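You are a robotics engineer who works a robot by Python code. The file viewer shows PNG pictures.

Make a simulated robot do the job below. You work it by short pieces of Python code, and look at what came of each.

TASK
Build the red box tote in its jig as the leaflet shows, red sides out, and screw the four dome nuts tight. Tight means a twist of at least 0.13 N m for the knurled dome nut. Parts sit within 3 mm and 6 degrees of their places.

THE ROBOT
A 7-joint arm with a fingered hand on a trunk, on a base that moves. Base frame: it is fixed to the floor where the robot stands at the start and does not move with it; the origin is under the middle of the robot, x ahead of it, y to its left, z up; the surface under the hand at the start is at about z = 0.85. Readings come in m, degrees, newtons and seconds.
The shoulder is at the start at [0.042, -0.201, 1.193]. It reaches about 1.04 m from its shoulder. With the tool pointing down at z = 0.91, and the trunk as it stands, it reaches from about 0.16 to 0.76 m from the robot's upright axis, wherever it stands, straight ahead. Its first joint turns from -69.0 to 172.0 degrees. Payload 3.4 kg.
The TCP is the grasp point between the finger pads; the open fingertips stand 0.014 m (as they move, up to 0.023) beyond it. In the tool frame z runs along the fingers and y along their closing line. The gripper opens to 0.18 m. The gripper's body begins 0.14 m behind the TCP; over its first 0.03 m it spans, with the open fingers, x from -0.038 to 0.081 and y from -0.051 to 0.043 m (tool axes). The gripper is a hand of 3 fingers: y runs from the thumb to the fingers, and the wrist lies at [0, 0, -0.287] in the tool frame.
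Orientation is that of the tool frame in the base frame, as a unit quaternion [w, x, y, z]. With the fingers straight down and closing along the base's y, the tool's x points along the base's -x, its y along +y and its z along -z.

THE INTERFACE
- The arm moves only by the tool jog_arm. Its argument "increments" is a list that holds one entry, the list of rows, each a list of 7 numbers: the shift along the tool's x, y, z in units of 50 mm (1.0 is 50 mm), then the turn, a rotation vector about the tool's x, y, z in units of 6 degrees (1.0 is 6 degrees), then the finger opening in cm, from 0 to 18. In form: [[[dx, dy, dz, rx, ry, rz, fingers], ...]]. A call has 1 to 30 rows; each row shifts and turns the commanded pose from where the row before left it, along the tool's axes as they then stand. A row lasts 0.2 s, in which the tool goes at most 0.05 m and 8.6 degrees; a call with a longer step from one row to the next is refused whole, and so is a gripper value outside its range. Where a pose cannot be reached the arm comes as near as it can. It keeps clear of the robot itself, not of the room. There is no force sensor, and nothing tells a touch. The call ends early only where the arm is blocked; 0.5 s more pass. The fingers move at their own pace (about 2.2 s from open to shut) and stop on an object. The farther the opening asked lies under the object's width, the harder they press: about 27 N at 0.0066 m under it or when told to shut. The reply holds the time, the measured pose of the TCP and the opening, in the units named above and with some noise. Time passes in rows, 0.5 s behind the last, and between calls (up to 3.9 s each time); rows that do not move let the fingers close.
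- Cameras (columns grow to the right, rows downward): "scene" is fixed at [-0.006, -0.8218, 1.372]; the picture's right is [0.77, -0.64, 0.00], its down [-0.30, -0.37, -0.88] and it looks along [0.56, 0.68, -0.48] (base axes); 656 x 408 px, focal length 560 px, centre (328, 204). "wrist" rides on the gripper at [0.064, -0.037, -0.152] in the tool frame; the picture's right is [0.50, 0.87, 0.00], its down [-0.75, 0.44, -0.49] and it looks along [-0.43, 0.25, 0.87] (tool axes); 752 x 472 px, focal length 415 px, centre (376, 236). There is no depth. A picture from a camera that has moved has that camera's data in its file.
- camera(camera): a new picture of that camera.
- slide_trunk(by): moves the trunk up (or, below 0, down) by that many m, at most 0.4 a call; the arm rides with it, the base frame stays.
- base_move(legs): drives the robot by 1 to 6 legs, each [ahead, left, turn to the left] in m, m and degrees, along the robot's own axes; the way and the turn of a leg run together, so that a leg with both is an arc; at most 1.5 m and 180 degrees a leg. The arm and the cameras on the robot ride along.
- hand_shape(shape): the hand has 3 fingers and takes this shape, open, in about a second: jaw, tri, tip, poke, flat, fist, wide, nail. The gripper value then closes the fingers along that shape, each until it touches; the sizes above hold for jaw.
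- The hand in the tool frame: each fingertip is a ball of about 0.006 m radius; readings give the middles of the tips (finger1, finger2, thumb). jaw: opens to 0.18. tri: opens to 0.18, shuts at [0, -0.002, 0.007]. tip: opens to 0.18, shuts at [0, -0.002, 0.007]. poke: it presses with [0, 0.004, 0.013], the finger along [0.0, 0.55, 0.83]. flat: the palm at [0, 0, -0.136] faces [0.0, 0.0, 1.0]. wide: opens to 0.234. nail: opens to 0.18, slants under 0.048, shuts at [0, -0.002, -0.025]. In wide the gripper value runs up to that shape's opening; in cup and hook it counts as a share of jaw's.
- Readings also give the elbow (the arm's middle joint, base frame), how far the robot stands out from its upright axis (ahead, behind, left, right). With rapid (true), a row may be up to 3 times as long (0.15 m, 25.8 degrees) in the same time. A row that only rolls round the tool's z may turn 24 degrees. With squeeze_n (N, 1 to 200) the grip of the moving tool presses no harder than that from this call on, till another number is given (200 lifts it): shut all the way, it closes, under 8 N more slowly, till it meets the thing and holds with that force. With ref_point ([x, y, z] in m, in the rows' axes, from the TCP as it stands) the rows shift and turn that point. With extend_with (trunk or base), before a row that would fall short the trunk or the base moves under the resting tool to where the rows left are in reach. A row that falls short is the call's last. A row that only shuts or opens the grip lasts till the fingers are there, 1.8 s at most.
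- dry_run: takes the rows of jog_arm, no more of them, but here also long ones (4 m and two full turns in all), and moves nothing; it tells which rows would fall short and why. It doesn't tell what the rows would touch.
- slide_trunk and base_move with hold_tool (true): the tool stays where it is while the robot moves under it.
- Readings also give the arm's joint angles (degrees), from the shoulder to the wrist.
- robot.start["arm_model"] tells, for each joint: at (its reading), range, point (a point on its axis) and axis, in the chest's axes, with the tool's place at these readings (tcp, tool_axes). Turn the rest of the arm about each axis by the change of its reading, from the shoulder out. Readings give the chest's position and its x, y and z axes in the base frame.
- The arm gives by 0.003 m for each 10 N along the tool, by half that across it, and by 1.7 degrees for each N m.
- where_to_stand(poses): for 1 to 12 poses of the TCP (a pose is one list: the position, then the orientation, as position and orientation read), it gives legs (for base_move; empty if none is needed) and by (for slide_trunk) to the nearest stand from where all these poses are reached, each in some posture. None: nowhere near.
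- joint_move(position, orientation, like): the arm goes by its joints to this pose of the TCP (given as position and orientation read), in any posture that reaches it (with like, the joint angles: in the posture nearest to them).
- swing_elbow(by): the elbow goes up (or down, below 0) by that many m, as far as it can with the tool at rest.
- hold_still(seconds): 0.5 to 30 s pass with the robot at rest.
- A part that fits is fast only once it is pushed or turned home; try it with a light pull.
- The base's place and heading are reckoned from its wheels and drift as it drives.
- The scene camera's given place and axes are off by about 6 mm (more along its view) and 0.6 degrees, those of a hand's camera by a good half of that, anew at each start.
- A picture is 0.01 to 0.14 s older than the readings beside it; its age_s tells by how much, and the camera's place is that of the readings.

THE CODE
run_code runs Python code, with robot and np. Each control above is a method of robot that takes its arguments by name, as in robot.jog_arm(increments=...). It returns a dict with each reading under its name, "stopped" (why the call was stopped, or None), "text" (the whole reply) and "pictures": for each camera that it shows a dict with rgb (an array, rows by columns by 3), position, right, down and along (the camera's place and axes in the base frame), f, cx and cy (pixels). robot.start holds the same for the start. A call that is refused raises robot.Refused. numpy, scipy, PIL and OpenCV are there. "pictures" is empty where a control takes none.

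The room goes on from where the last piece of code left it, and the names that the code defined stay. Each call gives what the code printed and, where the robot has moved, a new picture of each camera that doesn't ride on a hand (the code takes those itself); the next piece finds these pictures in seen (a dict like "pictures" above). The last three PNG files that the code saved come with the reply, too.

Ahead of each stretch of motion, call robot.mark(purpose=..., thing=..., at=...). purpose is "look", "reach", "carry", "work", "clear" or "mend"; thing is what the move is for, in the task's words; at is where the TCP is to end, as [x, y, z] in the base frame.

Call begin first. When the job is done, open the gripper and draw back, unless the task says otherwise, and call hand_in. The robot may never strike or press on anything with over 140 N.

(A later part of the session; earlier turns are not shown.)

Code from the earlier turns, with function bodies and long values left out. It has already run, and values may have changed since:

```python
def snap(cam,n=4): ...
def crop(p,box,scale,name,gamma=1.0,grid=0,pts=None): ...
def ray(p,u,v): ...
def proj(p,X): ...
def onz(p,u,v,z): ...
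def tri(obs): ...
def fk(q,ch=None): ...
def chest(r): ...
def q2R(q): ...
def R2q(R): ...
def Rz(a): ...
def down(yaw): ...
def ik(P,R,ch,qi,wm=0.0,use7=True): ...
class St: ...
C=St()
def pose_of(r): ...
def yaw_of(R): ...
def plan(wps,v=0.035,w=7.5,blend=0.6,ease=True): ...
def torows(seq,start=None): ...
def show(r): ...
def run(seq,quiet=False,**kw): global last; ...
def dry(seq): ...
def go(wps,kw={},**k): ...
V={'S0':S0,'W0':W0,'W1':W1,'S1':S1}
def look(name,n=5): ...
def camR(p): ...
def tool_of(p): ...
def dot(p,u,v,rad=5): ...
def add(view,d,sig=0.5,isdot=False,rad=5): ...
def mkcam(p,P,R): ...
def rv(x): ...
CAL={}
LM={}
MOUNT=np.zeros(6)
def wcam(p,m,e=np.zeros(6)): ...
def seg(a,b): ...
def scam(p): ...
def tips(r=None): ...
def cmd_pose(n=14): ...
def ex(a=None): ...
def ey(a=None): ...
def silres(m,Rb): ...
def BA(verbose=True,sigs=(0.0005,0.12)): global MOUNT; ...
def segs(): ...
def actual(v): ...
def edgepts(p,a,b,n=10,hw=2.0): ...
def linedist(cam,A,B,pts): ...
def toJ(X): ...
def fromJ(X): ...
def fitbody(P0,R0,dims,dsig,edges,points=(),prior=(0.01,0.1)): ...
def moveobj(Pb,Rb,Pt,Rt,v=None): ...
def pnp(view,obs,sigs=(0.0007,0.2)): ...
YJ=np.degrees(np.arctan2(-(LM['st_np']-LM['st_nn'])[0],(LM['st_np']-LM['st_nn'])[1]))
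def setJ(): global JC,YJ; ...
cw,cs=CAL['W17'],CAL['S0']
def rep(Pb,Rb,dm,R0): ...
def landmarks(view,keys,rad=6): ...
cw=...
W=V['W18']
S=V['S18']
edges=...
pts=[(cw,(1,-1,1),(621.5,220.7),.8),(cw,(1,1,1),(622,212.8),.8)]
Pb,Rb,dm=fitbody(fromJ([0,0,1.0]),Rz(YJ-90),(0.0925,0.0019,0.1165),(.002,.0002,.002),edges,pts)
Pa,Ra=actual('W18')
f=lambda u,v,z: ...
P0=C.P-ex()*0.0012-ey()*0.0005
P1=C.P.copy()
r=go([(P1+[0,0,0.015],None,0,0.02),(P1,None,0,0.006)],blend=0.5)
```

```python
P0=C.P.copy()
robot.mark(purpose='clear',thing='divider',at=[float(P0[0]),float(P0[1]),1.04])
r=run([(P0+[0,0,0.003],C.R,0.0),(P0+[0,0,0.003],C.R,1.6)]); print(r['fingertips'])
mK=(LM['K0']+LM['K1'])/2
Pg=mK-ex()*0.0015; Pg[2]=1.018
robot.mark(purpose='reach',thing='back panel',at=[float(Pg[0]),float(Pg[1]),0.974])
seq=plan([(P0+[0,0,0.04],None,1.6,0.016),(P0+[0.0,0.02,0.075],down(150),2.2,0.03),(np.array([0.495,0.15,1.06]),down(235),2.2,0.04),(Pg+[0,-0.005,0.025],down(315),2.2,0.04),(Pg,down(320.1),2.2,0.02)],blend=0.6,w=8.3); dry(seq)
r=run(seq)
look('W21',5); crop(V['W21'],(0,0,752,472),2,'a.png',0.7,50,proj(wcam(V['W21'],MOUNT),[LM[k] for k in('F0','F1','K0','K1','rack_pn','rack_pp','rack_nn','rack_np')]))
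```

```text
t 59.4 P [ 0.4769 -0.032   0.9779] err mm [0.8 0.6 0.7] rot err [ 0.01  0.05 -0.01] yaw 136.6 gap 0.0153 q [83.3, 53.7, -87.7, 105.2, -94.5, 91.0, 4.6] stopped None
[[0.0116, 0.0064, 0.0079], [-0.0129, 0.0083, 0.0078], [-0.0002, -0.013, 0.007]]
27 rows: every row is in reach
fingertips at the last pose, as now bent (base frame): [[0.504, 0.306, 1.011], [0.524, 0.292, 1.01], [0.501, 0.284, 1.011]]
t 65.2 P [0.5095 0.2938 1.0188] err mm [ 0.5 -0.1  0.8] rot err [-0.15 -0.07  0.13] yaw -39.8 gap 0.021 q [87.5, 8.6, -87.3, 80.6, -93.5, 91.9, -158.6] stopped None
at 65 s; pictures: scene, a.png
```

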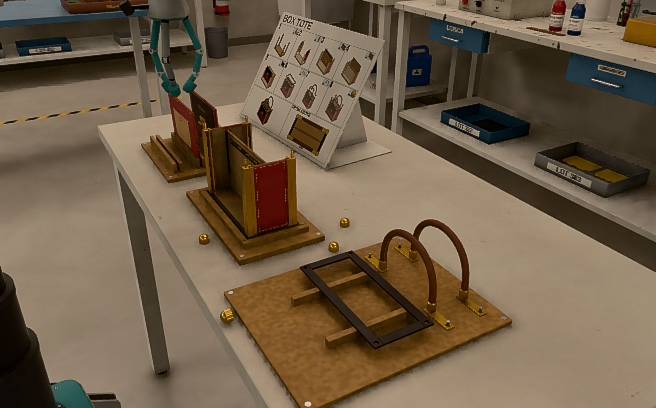

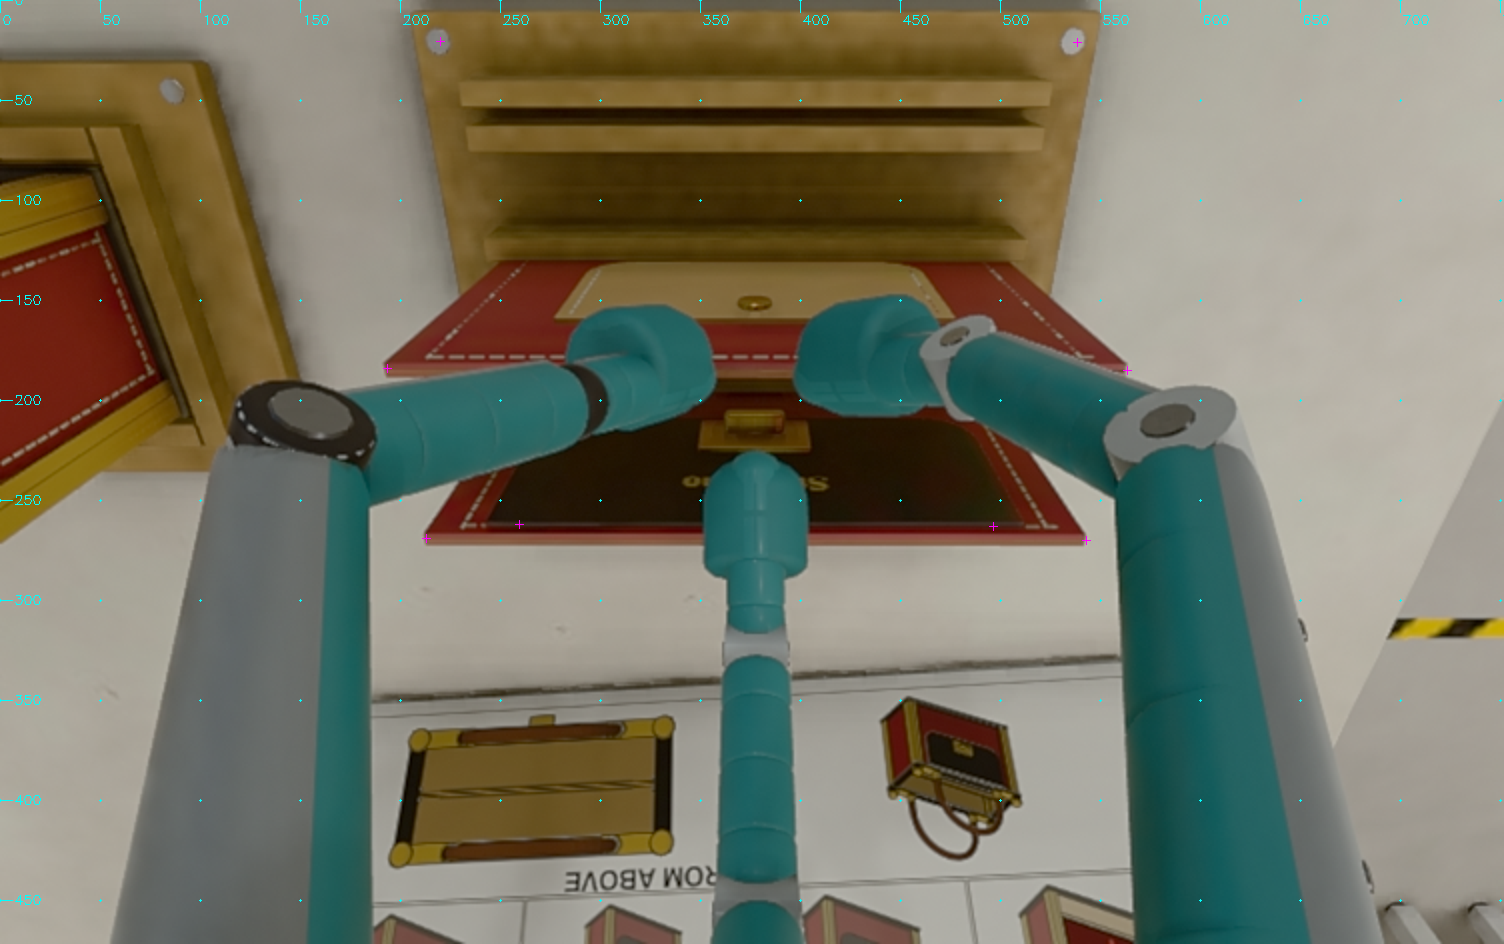

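```python
add('W21',dict(rack_nn=(219,20.8),rack_np=(536.5,20.8),jig_np=(86,45.5)),0.2,True,8)
add('W21',dict(K0=(192.5,185),K1=(563.5,185.3),F0=(212.8,269.6),F1=(542.5,269.8)),0.5)
BA(verbose=False); setJ()
Pa,Ra=actual('W21'); mK=(LM['K0']+LM['K1'])/2; print(mK,Pa,C.P)
P=C.P+(mK-ex()*0.001-Pa); P[2]=mK[2]-0.009
r=go([(P+[0,0,0.022],None,2.2,0.015),(P,None,2.2,0.012)])
r=run([(C.P,C.R,0.0)],squeeze_n=20); print(r['fingertips'])
look('W22',2); crop(V['W22'],(100,100,660,260),2.5,'b.png',0.6,20)
assert 0.001<r['finger_gap']<0.008
Pt=fromJ([0.0415,0,1.13])
robot.mark(purpose='carry',thing='back panel',at=[float(Pt[0]),float(Pt[1]),0.99])
P0=C.P.copy()
seq=plan([(P0+[0,0,0.035],None,0,0.014),(P0+[0,0,0.15],None,0,0.035),(np.array([0.512,0.25,1.152]),down(290),0,0.035),(np.array([0.515,0.11,1.155]),down(215),0,0.035),(np.array([Pt[0],Pt[1]+0.004,1.15]),down(141),0,0.035),(Pt,down(139),0,0.015)],blend=0.7,w=8.3); dry(seq)
r=run(seq); print(r['fingertips'])
look('W23',6); V['S23']=snap('scene',8)
crop(V['W23'],(150,0,660,260),3,'a.png',0.6,20,proj(wcam(V['W23'],MOUNT),[LM[k] for k in('st_np','st_pp','jig_np','jig_pp','st_nn','st_pn','jig_nn','jig_pn')]))
crop(V['S23'],(210,30,340,180),8,'c.png',0.7,10)
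```

```text
cost 75.1 mount mm [ 1.6901 -1.1645 -0.1964] deg [ 0.0363 -0.107   0.0752] sd [0.313  0.2522 0.8064] [0.0566 0.059  0.0772] Rb 0.006402979079473981 [-0.4  1.1 -0.1 -0.2 -0.1  0.6 -0.2 -1.   1.5 -0.3  0.2 -0.1]
[ 0.4734 -0.0349  1.0099] -9.85335360176079
[0.5106 0.2935 0.9818] [0.5087 0.2936 1.0177] [0.509  0.2939 1.018 ]
t 66.7 P [0.5097 0.2929 0.9737] err mm [-0.2 -1.1  0.9] rot err [-0.11  0.04  0.02] yaw -39.9 gap 0.021 q [84.3, 8.6, -89.6, 80.0, -96.2, 88.6, -158.9] stopped None
t 67.9 P [0.5099 0.2928 0.9732] err mm [ 0.  -1.2  0.4] rot err [-0.22  0.08  0.02] yaw -39.9 gap 0.0033 q [84.2, 8.6, -89.6, 80.1, -96.3, 88.5, -158.8] stopped None
[[0.004, 0.0017, 0.0058], [-0.007, 0.0055, 0.007], [0.0005, -0.0038, 0.0068]]
30 rows: every row is in reach
fingertips at the last pose, as now bent (base frame): [[0.517, -0.046, 1.124], [0.506, -0.041, 1.123], [0.517, -0.039, 1.124]]
t 74.5 P [ 0.5157 -0.0421  1.1308] err mm [ 1.4 -0.1  0.8] rot err [0.   0.   0.14] yaw 139.1 gap 0.0033 q [98.3, 52.9, -85.1, 98.8, -84.0, 100.3, -2.8] stopped None
[[0.0047, 0.0014, 0.0064], [-0.0054, 0.0056, 0.0068], [0.0005, -0.0038, 0.0068]]
at 75 s; pictures: scene, b.png, a.png, c.png
```

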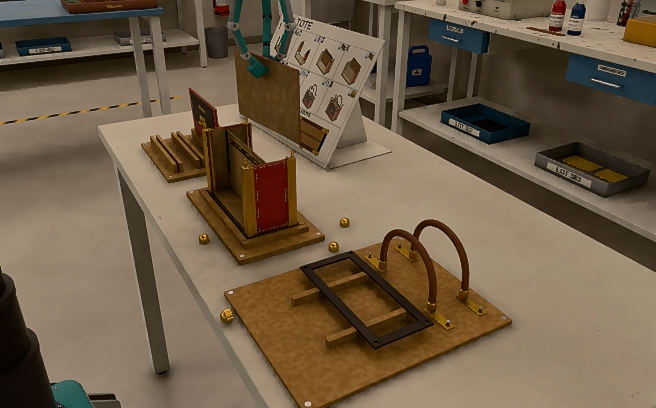

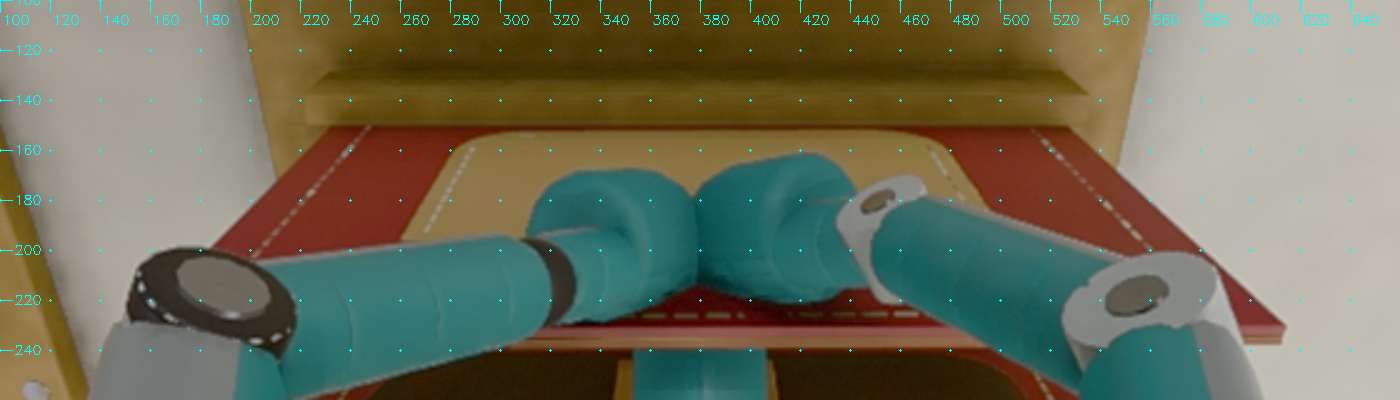

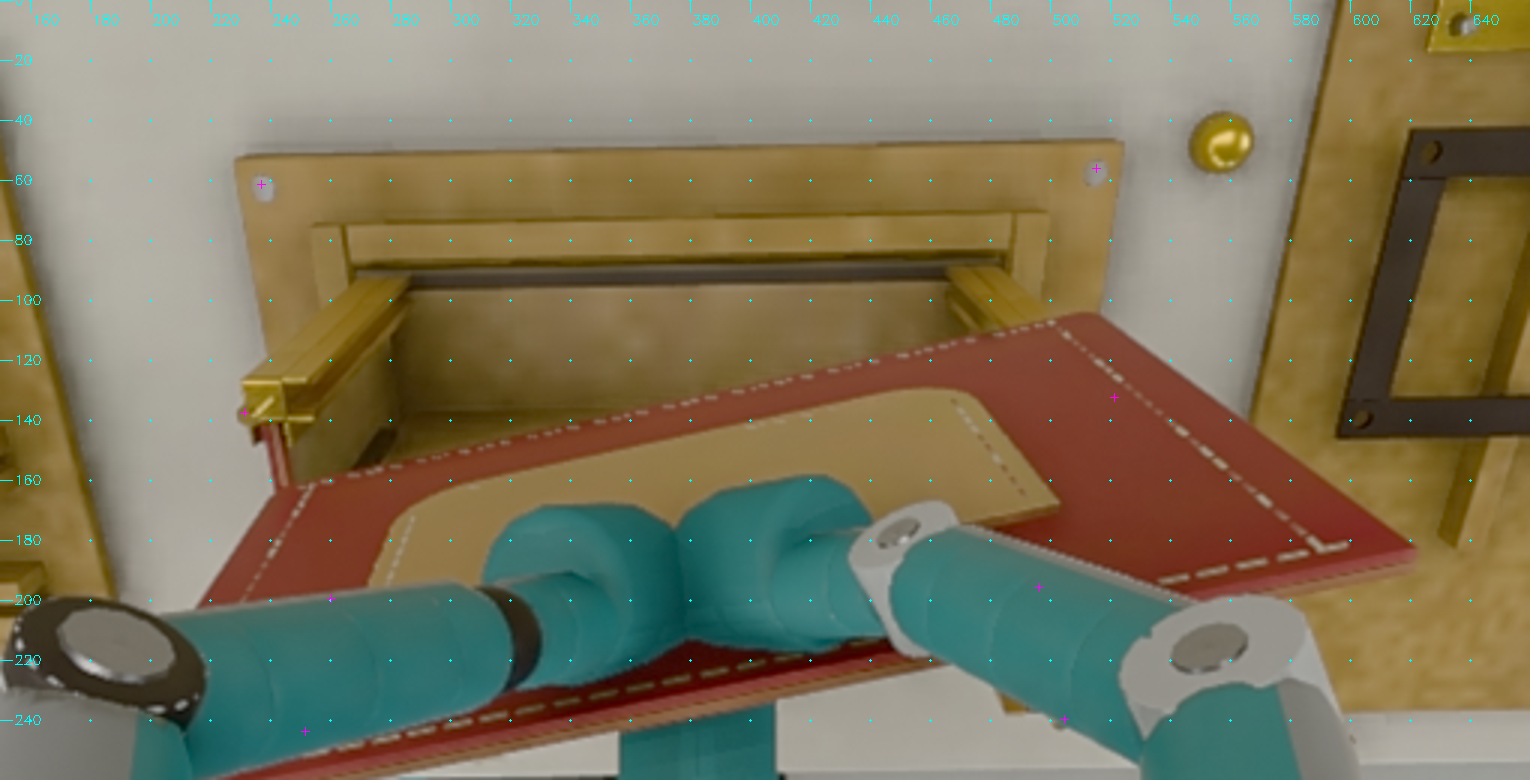

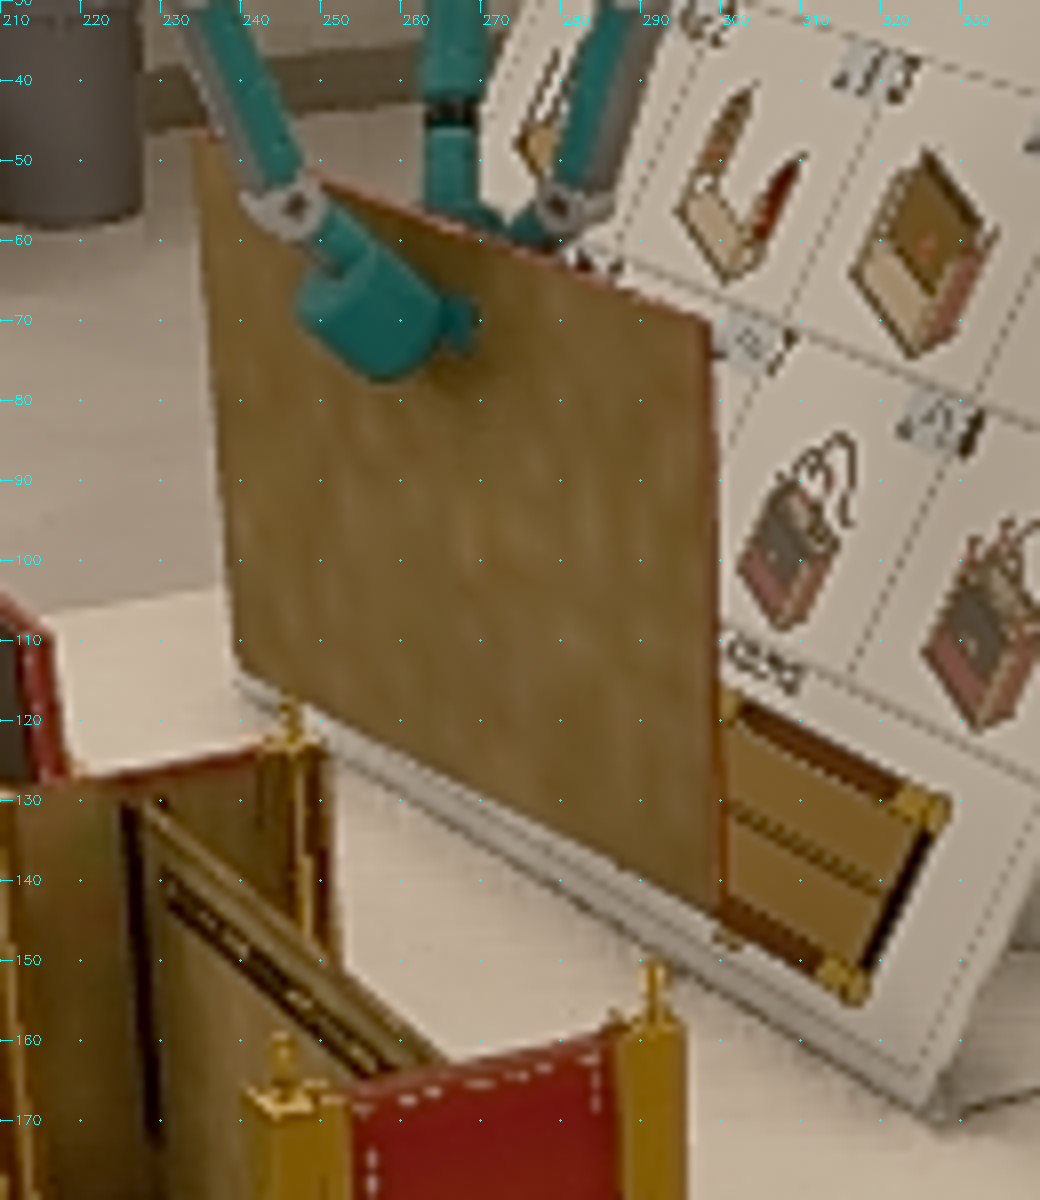

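```python
look('W23b',4); W=V['W23b'];S=V['S23']
print('creep',edgepts(V['W23'],(330,146),(480,115.5),4)[:,1],edgepts(W,(330,146),(480,115.5),4)[:,1])
cw=pnp('W23b',landmarks('W23b',['jig_pp','jig_pn'])+[('st_pp',(232,138),.6)]); cs=CAL['S0']
edges=[(cw,(-1,1,0),(1,1,0),edgepts(W,(300,148),(480,109.8),hw=2),.3),
(cw,(-1,1,0),(-1,1,1),edgepts(W,(238,169),(218,199),6),.3),
(cw,(1,1,0),(1,1,1),edgepts(W,(522,109),(615,177),8),.3),
(cw,(-1,-1,1),(1,-1,1),edgepts(W,(412,232.5),(458,223),6),.3),
(cw,(-1,-1,1),(1,-1,1),edgepts(W,(262,262.3),(350,245),6),.3),
(cs,(-1,-1,0),(1,-1,0),edgepts(S,(254,121),(296,143),8),.3),
(cs,(-1,-1,0),(-1,-1,1),edgepts(S,(234.3,55),(239,108)),.3),
(cs,(1,1,0),(1,1,1),edgepts(S,(299.3,82),(300.2,108)),.3),
(cs,(-1,1,1),(1,1,1),edgepts(S,(288,66),(296,69),4),.4)]
pts=[(cw,(1,-1,1),(621.5,190),.8),(cw,(1,1,1),(622,182.3),.8)]
Pb,Rb,dm=fitbody(fromJ([0.041,0,1.013]),Rz(YJ-90+11),(0.0895,0.0019,0.1245),(.002,.0002,.002),edges,pts); rep(Pb,Rb,dm,Rz(YJ-90))
Pa,Ra=actual('W23b');print('tcp',toJ(Pa)*1000,(Pa-C.P)*1000)
```

```text
creep [144.4873 135.0438 124.0704 113.9881] [144.4878 135.0495 124.0655 113.8313]
W23b e [ 0.3048  0.1218 -0.0154] [ 0.0346 -0.2415  0.0173] res [ 0.1 -0.3 -0.1 -0.1 -0.1  0.5]
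res [-0.22, 0.02, 0.11, 0.0, 0.04, 0.08, 0.07, 1.12, -0.03] [[-0.1, 0.9], [0.3, -0.3]]
sd [0.2002 0.2255 0.4355] [0.1543 0.1341 0.1043] dims [ 88.9171   1.8214 124.7154]
bottom [  42.9104    0.7097 1017.5965] top [  39.7435   -3.5429 1142.1992] rot in J [ 1.8085 -1.6386 11.0068] corners [array([  25.9,   87.9, 1020.1]), array([  59.9,  -86.5, 1015.1])]
tcp [  41.7905   -0.4049 1129.409 ] [ 0.2169 -0.4486 -0.591 ]
at 75 s; pictures: none, as the robot has not moved
```

```python
P1,R1=moveobj(Pb,Rb,fromJ([0.0408,0.0,1.0008]),Rz(YJ-90),'W23b')
r=go([(P1+[0,0,0.013],R1,0,0.005),(P1,R1,0,0.006)],blend=0.5,w=3.0); print(r['fingertips'])
look('W24',6); V['S24']=snap('scene',8)
crop(V['W24'],(170,20,660,280),3.1,'a.png',0.6,20); crop(V['S24'],(210,40,340,180),8,'c.png',0.7,10)
```

```text
t 76.4 P [ 0.5154 -0.04    1.1149] err mm [-0.5 -0.5  1.7] rot err [-0.19 -0.17  0.42] yaw 128.4 gap 0.0033 q [97.8, 51.1, -87.2, 97.2, -84.4, 100.3, 8.2] stopped None
[[0.0047, 0.0014, 0.0064], [-0.0054, 0.0056, 0.0068], [0.0005, -0.0038, 0.0068]]
at 76 s; pictures: scene, a.png, c.png
```

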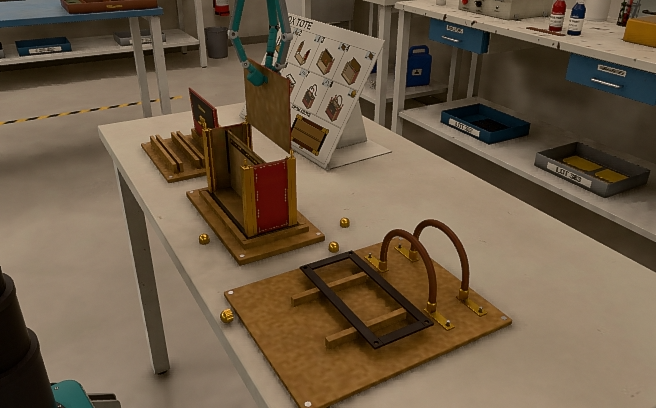

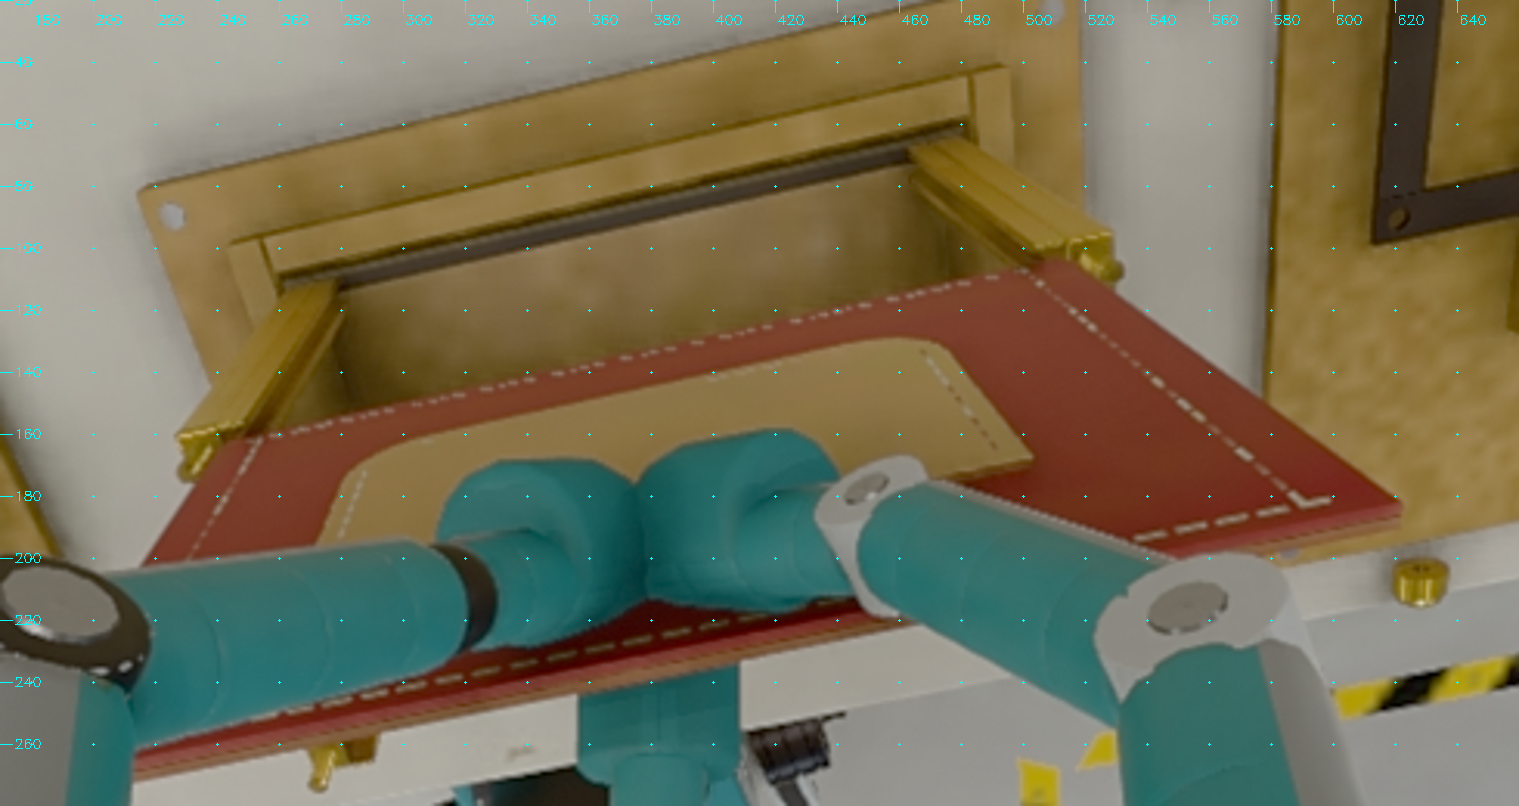

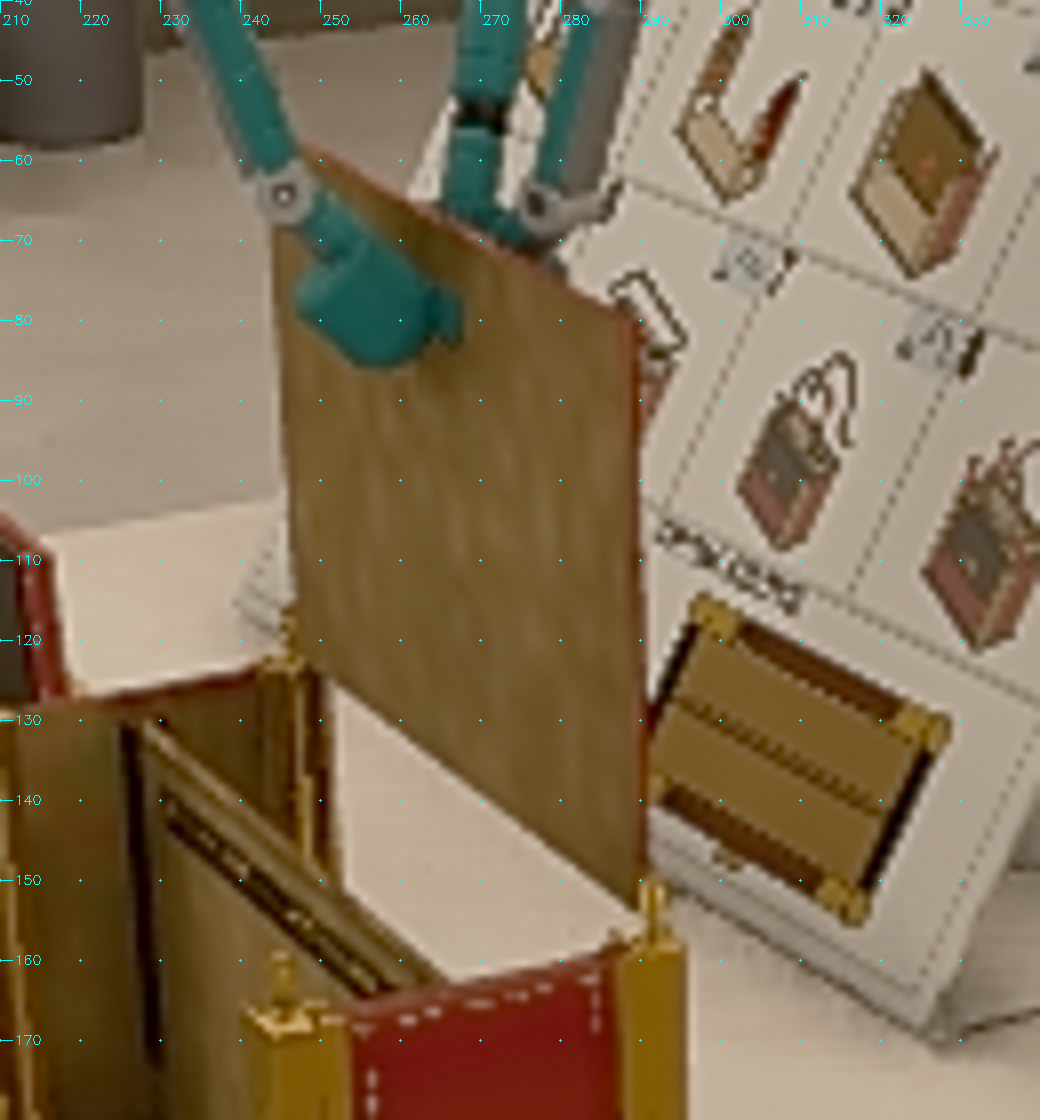

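```python
W=V['W24'];S=V['S24']
crop(W,(215,140,275,190),14,'a.png',0.6,10); crop(W,(485,80,545,130),14,'b.png',0.6,10)
cw=pnp('W24',landmarks('W24',['jig_pp','jig_pn'])+[('st_pp',(230.3,171.8),.7),('st_pn',(528.5,107),.7),('st_np',(272.3,272.5),.7)])
edges=[(cw,(-1,1,0),(1,1,0),edgepts(W,(300,148.5),(465,113),hw=2),.3),
(cw,(-1,1,0),(-1,1,1),edgepts(W,(232,177),(218,199),6),.3),
(cw,(1,1,0),(1,1,1),edgepts(W,(535,118.5),(615,177),8),.3),
(cw,(-1,-1,1),(1,-1,1),edgepts(W,(412,232.5),(458,223),6),.3),
(cw,(-1,-1,1),(1,-1,1),edgepts(W,(300,255),(350,245),6),.3),
(cs,(-1,-1,0),(1,-1,0),edgepts(S,(254,126.5),(286,151.8),8),.3),
(cs,(-1,-1,0),(-1,-1,1),edgepts(S,(244,72),(246.5,110)),.3),
(cs,(1,1,0),(1,1,1),edgepts(S,(290.3,100),(291,126)),.3),
(cs,(-1,1,1),(1,1,1),edgepts(S,(250,59.3),(259,64),4),.4)]
pts=[(cw,(1,-1,1),(621.5,190),.8),(cw,(1,1,1),(622,182.3),.8)]
Pb,Rb,dm=fitbody(fromJ([0.041,0,1.002]),Rz(YJ-90),(0.089,0.0019,0.1247),(.001,.0002,.001),edges,pts); rep(Pb,Rb,dm,Rz(YJ-90))
Pa,Ra=actual('W24');print('tcp',toJ(Pa)*1000,(Pa-C.P)*1000)
```

```text
W24 e [-0.3389 -0.2583 -0.2038] [ 0.1778 -0.1948  0.0503] res [ 0.9 -0.8 -1.4 -0.1 -0.2  0.8  1.6  0.4  0.1  0.9]
res [0.1, 0.05, 0.1, -0.02, 0.06, 0.05, 0.22, 0.81, 0.37] [[-0.3, 0.5], [0.1, -0.3]]
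sd [0.1798 0.2321 0.4282] [0.2126 0.1966 0.1339] dims [ 89.4517   1.7597 124.1925]
bottom [  41.0861    0.0309 1001.4046] top [  40.6165    0.141  1125.5962] rot in J [-0.0511 -0.2166  0.1522] corners [array([  40.8,   89.5, 1001.3]), array([  41.3,  -89.4, 1001.5])]
tcp [  43.339     2.2652 1113.4373] [ 0.5374 -0.561   0.2684]
at 76 s; pictures: a.png, b.png
```

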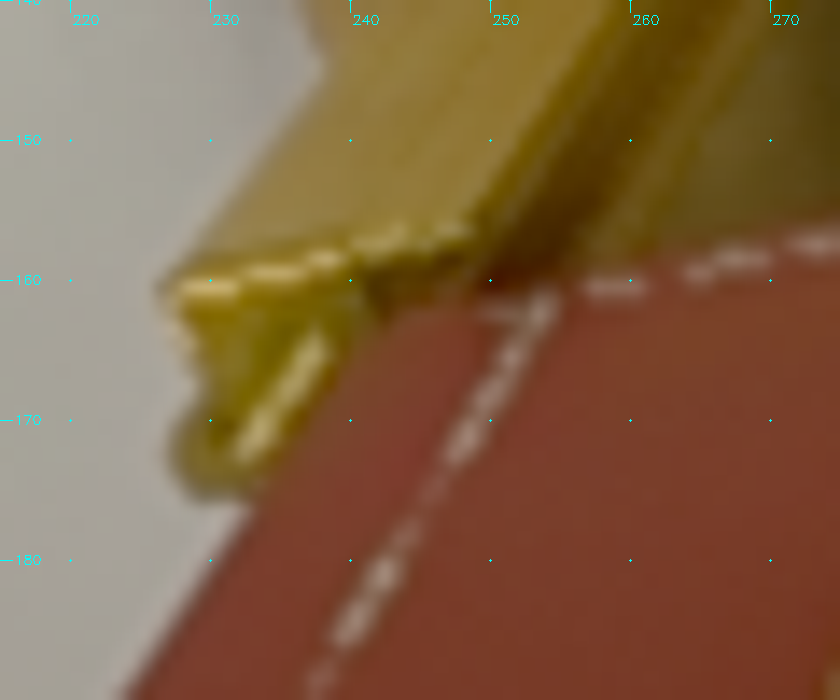

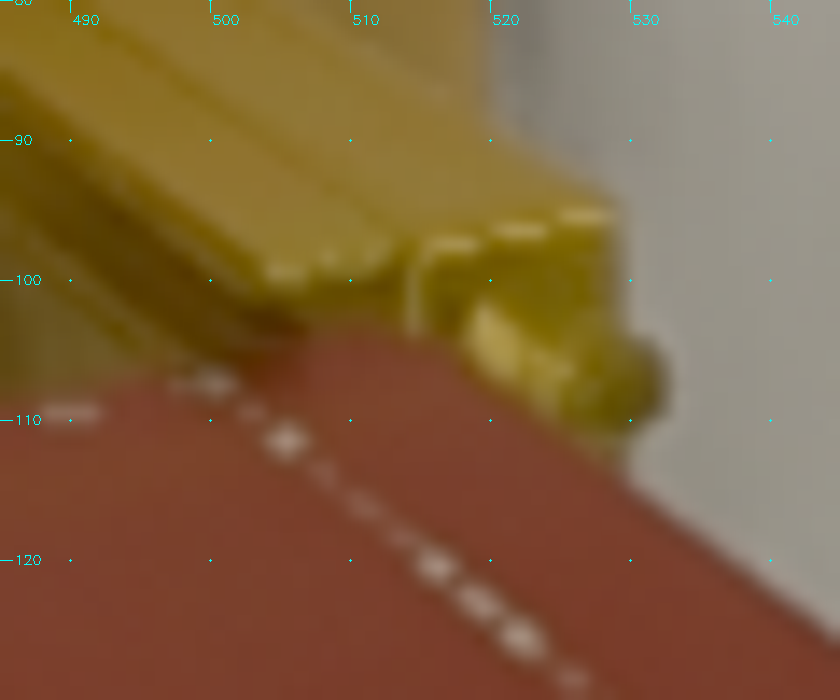

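```python
P0=C.P-ex()*0.0002
r=go([(P0+[0,0,-0.024],None,0,0.006)],blend=0.4); print(r['fingertips'])
look('W25',2); e0=edgepts(V['W24'],(560,136.8),(615,177),4,hw=3); e1=edgepts(V['W25'],(560,136.8),(615,177),4,hw=3); print(e1-e0)
crop(V['W25'],(150,20,660,280),3,'a.png',0.6,20)
assert r['position'][2]-C.P[2]<0.003 and np.abs(np.median(e1-e0,axis=0)).max()<1.5
P1=P0.copy();P1[2]=0.9825
r=go([(P1+[0,0,0.015],None,0,0.02),(P1,None,0,0.006)],blend=0.5); print(r['fingertips'])
look('W26',3); crop(V['W26'],(60,40,700,320),2.4,'b.png',0.6,20); V['S26']=snap('scene',6); crop(V['S26'],(180,100,320,250),8,'c.png',0.7,10)
```

```text
t 77.9 P [ 0.5157 -0.0402  1.0886] err mm [-0.  -0.8 -0.6] rot err [-0.19 -0.17  0.42] yaw 128.4 gap 0.0033 q [95.6, 51.6, -87.9, 98.1, -86.0, 98.1, 8.3] stopped None
[[0.0047, 0.0014, 0.0064], [-0.0054, 0.0056, 0.0068], [0.0005, -0.0038, 0.0068]]
[[ 0.0748 -0.1023]
 [-0.0533  0.073 ]
 [ 0.0581 -0.0795]
 [ 0.0972 -0.133 ]]
t 79.8 P [ 0.5158 -0.0407  0.9859] err mm [ 0.1 -1.3  3.4] rot err [-0.24 -0.27  0.32] yaw 128.3 gap 0.0034 q [88.9, 51.8, -93.1, 98.7, -91.7, 88.2, 8.5] stopped None
[[0.0047, 0.0014, 0.0064], [-0.0054, 0.0056, 0.0068], [0.0005, -0.0038, 0.0068]]
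at 80 s; pictures: scene, a.png, b.png, c.png
```

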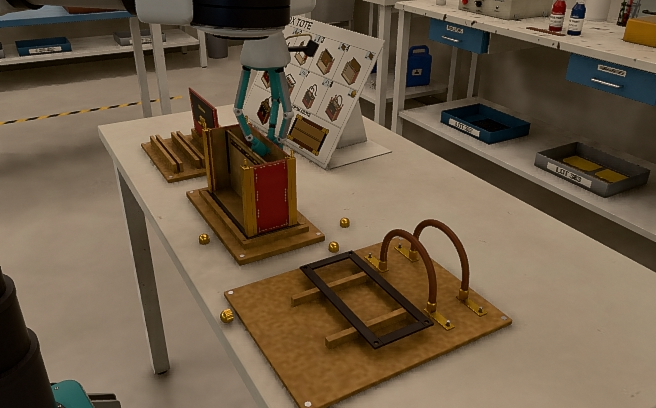

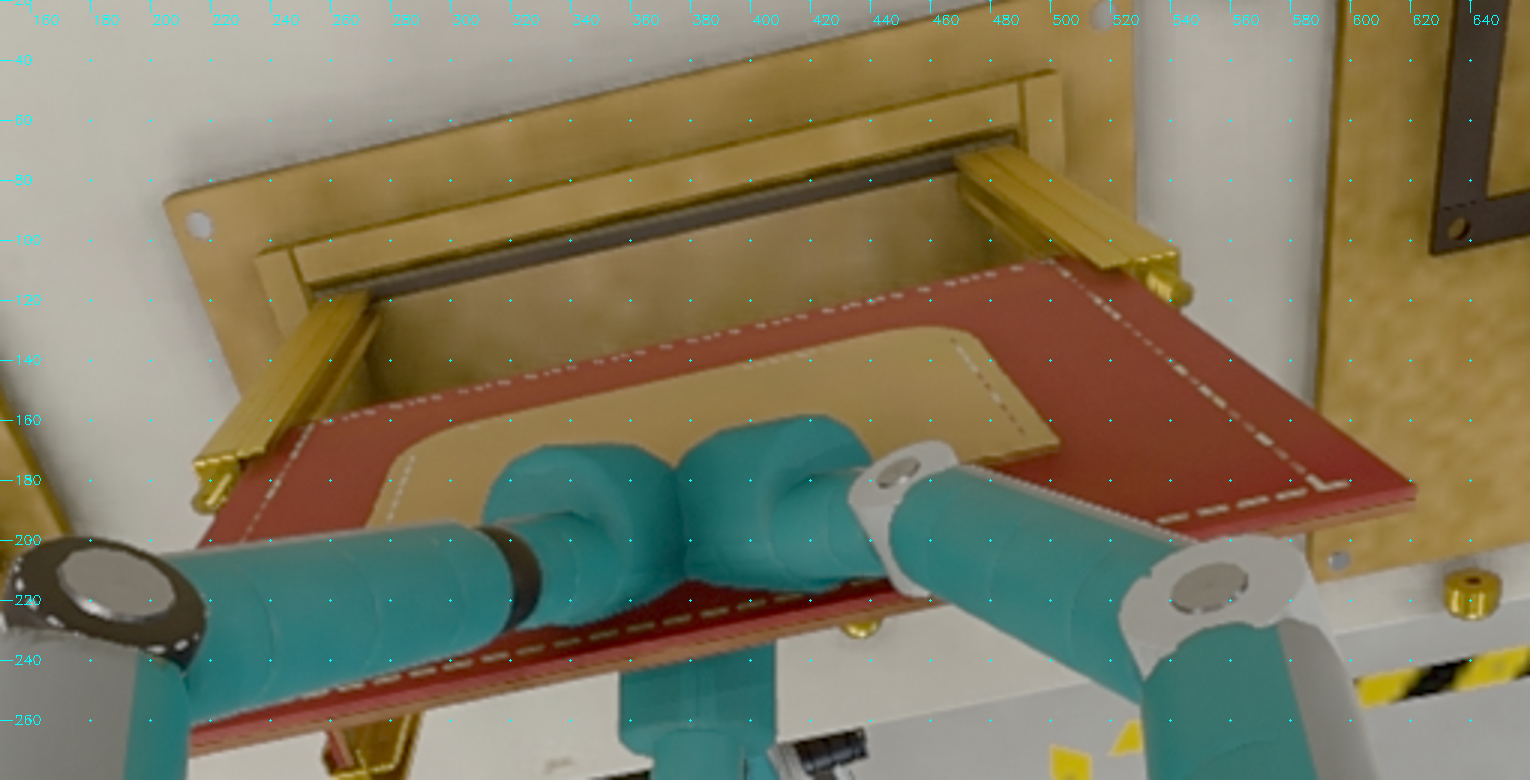

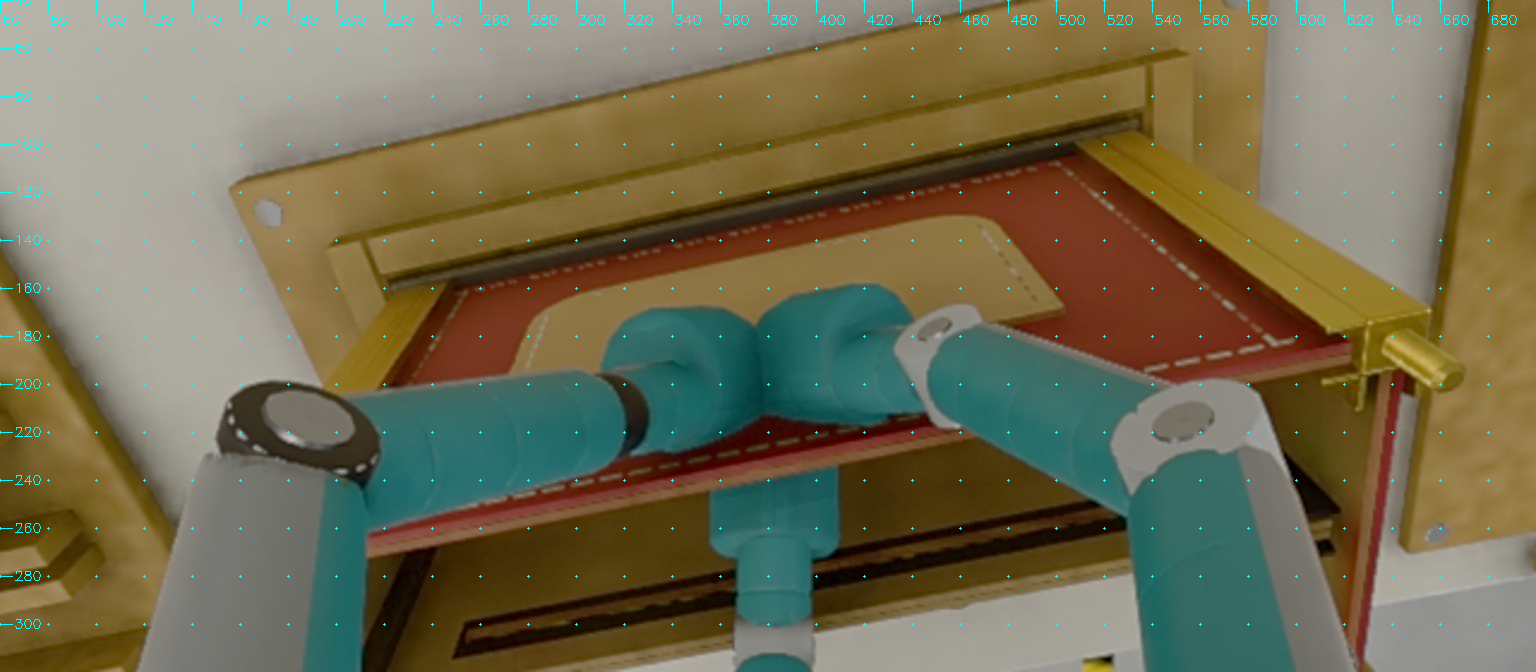

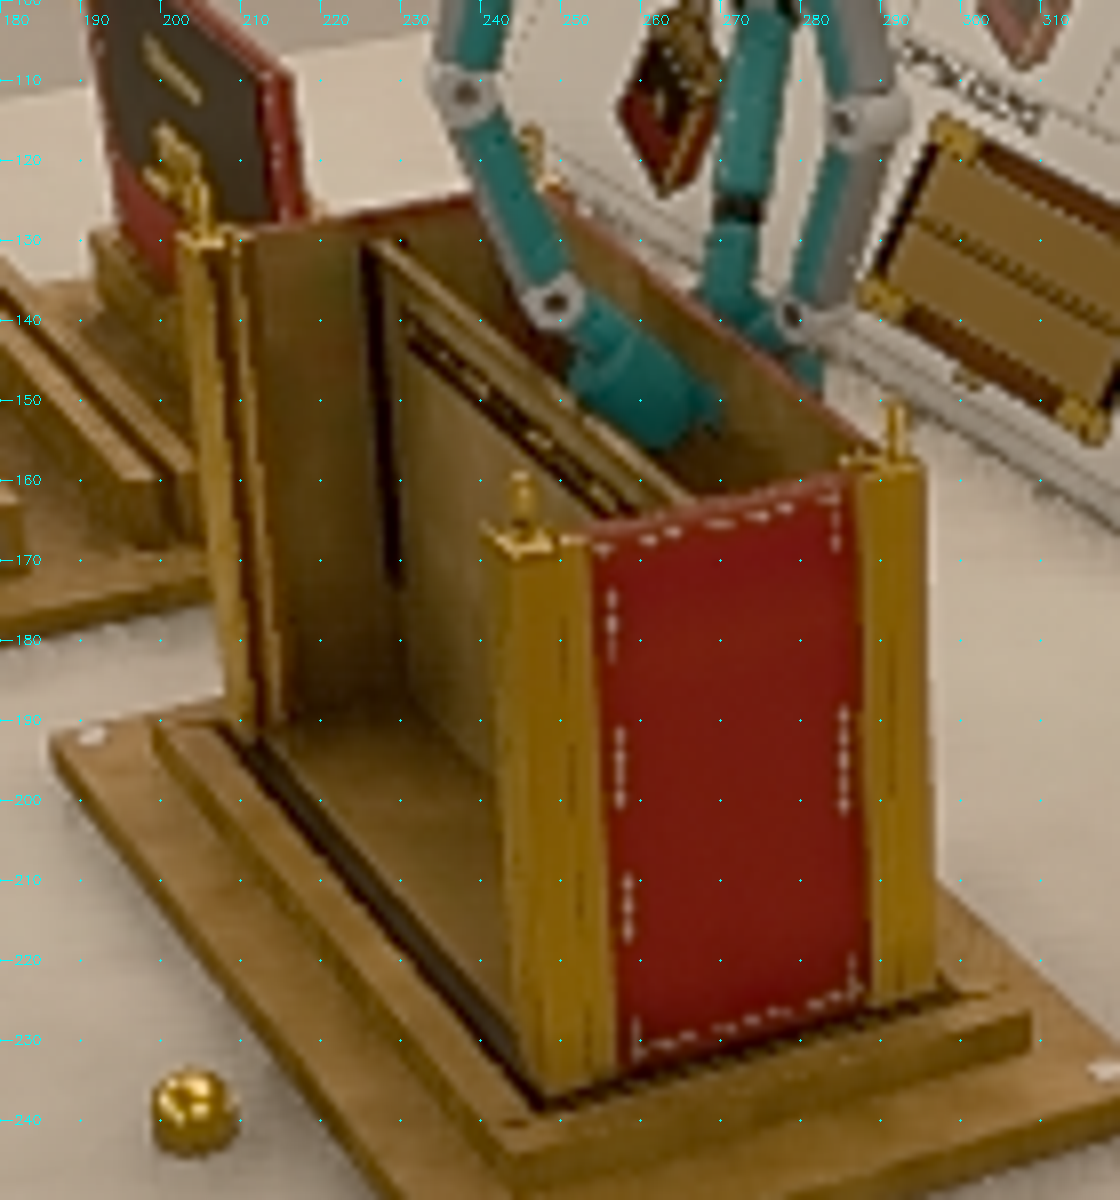

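```python
P0=C.P.copy()
robot.mark(purpose='clear',thing='back panel',at=[float(P0[0]),float(P0[1]),1.04])
r=run([(P0+[0,0,0.002],C.R,0.0),(P0+[0,0,0.002],C.R,1.6)]); print(r['fingertips'])
mF=(LM['F0']+LM['F1'])/2
Pg=mF+ex()*0.001; Pg[2]=1.018
robot.mark(purpose='reach',thing='front panel',at=[float(Pg[0]),float(Pg[1]),0.974])
seq=plan([(P0+ex()*0.0015+[0,0,0.003],down(139),1.6,0.01),(P0+ex()*0.0015+[0,0,0.04],down(140),1.6,0.014),(P0+[0.005,0.025,0.07],None,2.2,0.03),(Pg+[-0.003,-0.03,0.035],down(140.1),2.2,0.04),(Pg,None,2.2,0.02)],blend=0.5,w=6); dry(seq)
r=run(seq)
look('W27',5); crop(V['W27'],(0,0,752,472),2,'a.png',0.7,50,proj(wcam(V['W27'],MOUNT),[LM[k] for k in('F0','F1','rack_pn','rack_pp','rack_nn','rack_np')]))
```

```text
t 81.4 P [ 0.515  -0.0403  0.9827] err mm [-0.7 -0.9 -1.8] rot err [-0.14 -0.07  0.32] yaw 128.3 gap 0.0169 q [88.8, 51.8, -93.1, 98.5, -91.8, 88.2, 8.4] stopped None
[[0.0133, 0.0075, 0.0073], [-0.012, 0.008, 0.0075], [-0.0006, -0.0139, 0.0068]]
16 rows: every row is in reach
fingertips at the last pose, as now bent (base frame): [[0.566, 0.271, 1.011], [0.545, 0.287, 1.011], [0.569, 0.296, 1.011]]
t 85.2 P [0.5596 0.2846 1.0183] err mm [-0.9 -0.2  0.3] rot err [-0.07  0.15 -0.09] yaw 140.0 gap 0.0219 q [91.0, 7.9, -91.0, 71.4, -89.5, 89.3, 13.4] stopped None
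at 85 s; pictures: scene, a.png
```

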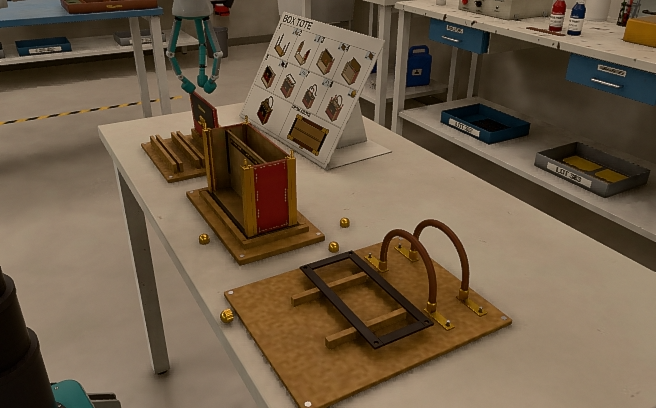

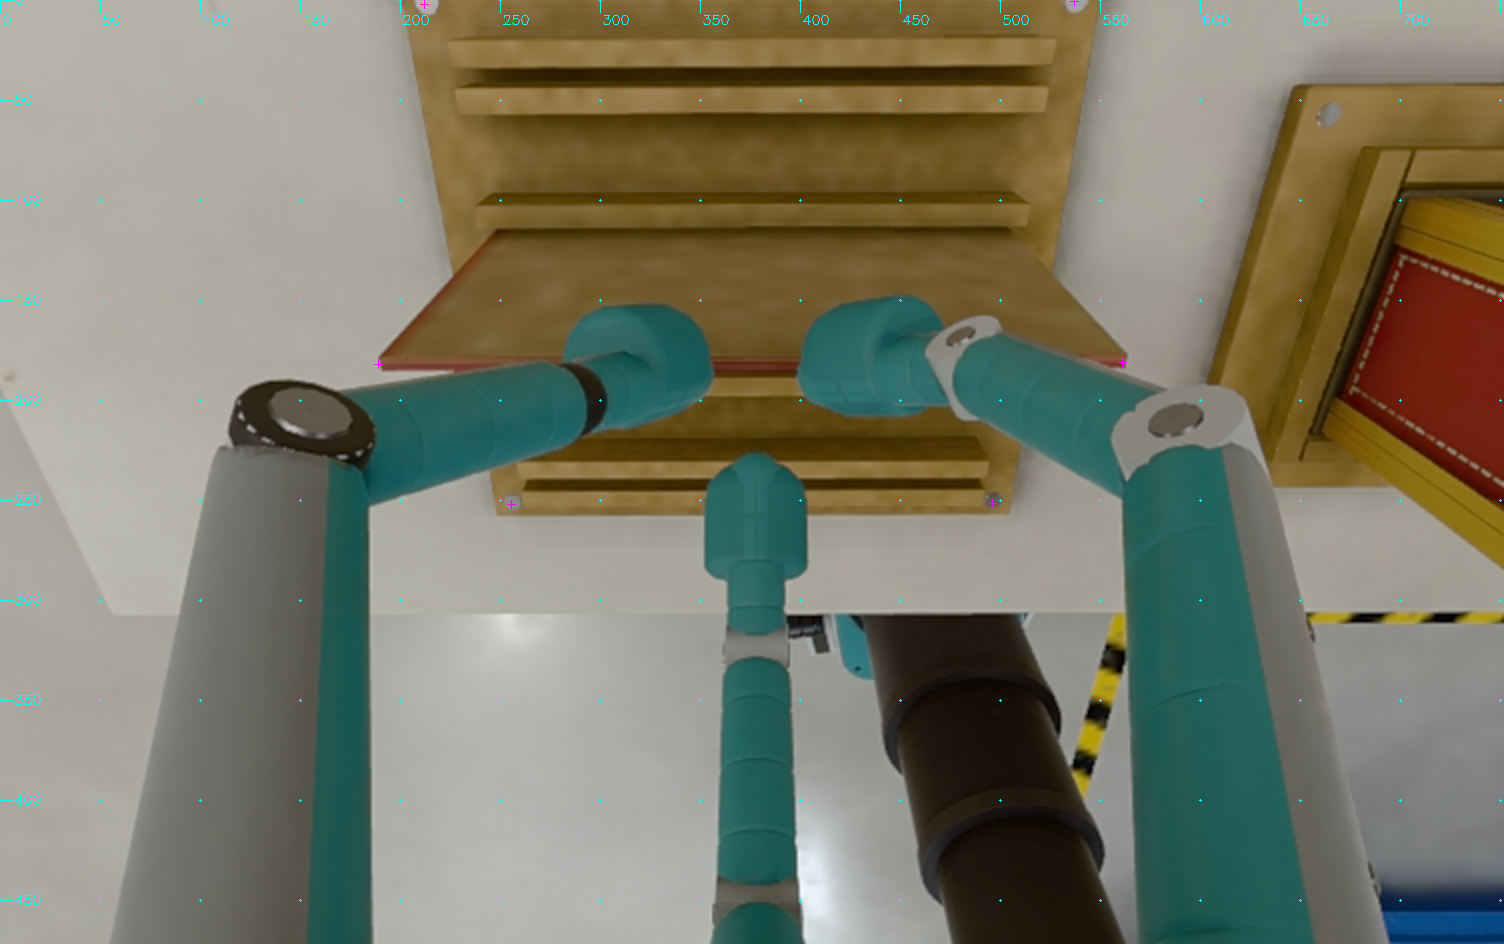

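```python
P=C.P+ex()*0.0012; P[2]=mF[2]-0.009
r=go([(P+[0,0,0.022],None,2.2,0.015),(P,None,2.2,0.012)])
r=run([(C.P,C.R,0.0)],squeeze_n=12); print(r['fingertips'])
look('W28',2); crop(V['W28'],(100,100,660,260),2.5,'b.png',0.6,20)
assert 0.001<r['finger_gap']<0.009
Pt=fromJ([-0.040,0,1.131])
robot.mark(purpose='carry',thing='front panel',at=[float(Pt[0]),float(Pt[1]),0.986])
P0=C.P.copy()
seq=plan([(P0+[0,0,0.035],None,0,0.014),(P0+[0,0,0.15],None,0,0.035),(np.array([0.535,0.23,1.15]),None,0,0.035),(np.array([Pt[0]+0.003,Pt[1]+0.008,1.148]),down(139),0,0.035),(Pt,down(138),0,0.015)],blend=0.7,w=8.3); dry(seq)
r=run(seq); print(r['fingertips'])
look('W29',6); V['S29']=snap('scene',8)
crop(V['W29'],(150,0,660,260),3,'a.png',0.6,20,proj(wcam(V['W29'],MOUNT),[LM[k] for k in('st_np','st_pp','jig_np','jig_pp','st_nn','st_pn','jig_nn','jig_pn')]))
crop(V['S29'],(160,40,290,190),8,'c.png',0.7,10)
```

```text
t 86.6 P [0.5611 0.2832 0.9742] err mm [-0.6 -1.4  1.5] rot err [-0.07  0.15 -0.09] yaw 140.0 gap 0.0219 q [87.6, 7.6, -92.8, 70.5, -91.8, 86.0, 12.9] stopped None
t 87.6 P [0.561  0.2835 0.9746] err mm [-0.7 -1.1  1.9] rot err [ 0.04  0.11 -0.09] yaw 140.0 gap 0.0002 q [87.6, 7.6, -92.8, 70.6, -91.8, 86.0, 12.9] stopped None
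[[0.0059, 0.003, 0.0085], [-0.0111, 0.0073, 0.0087], [0.0006, -0.0061, 0.009]]
Traceback (most recent call last):
  File "code47", line 6, in <module>
    assert 0.001<r['finger_gap']<0.009
           ^^^^^^^^^^^^^^^^^^^^^^^^^^^
AssertionError
at 88 s; pictures: scene, b.png
```

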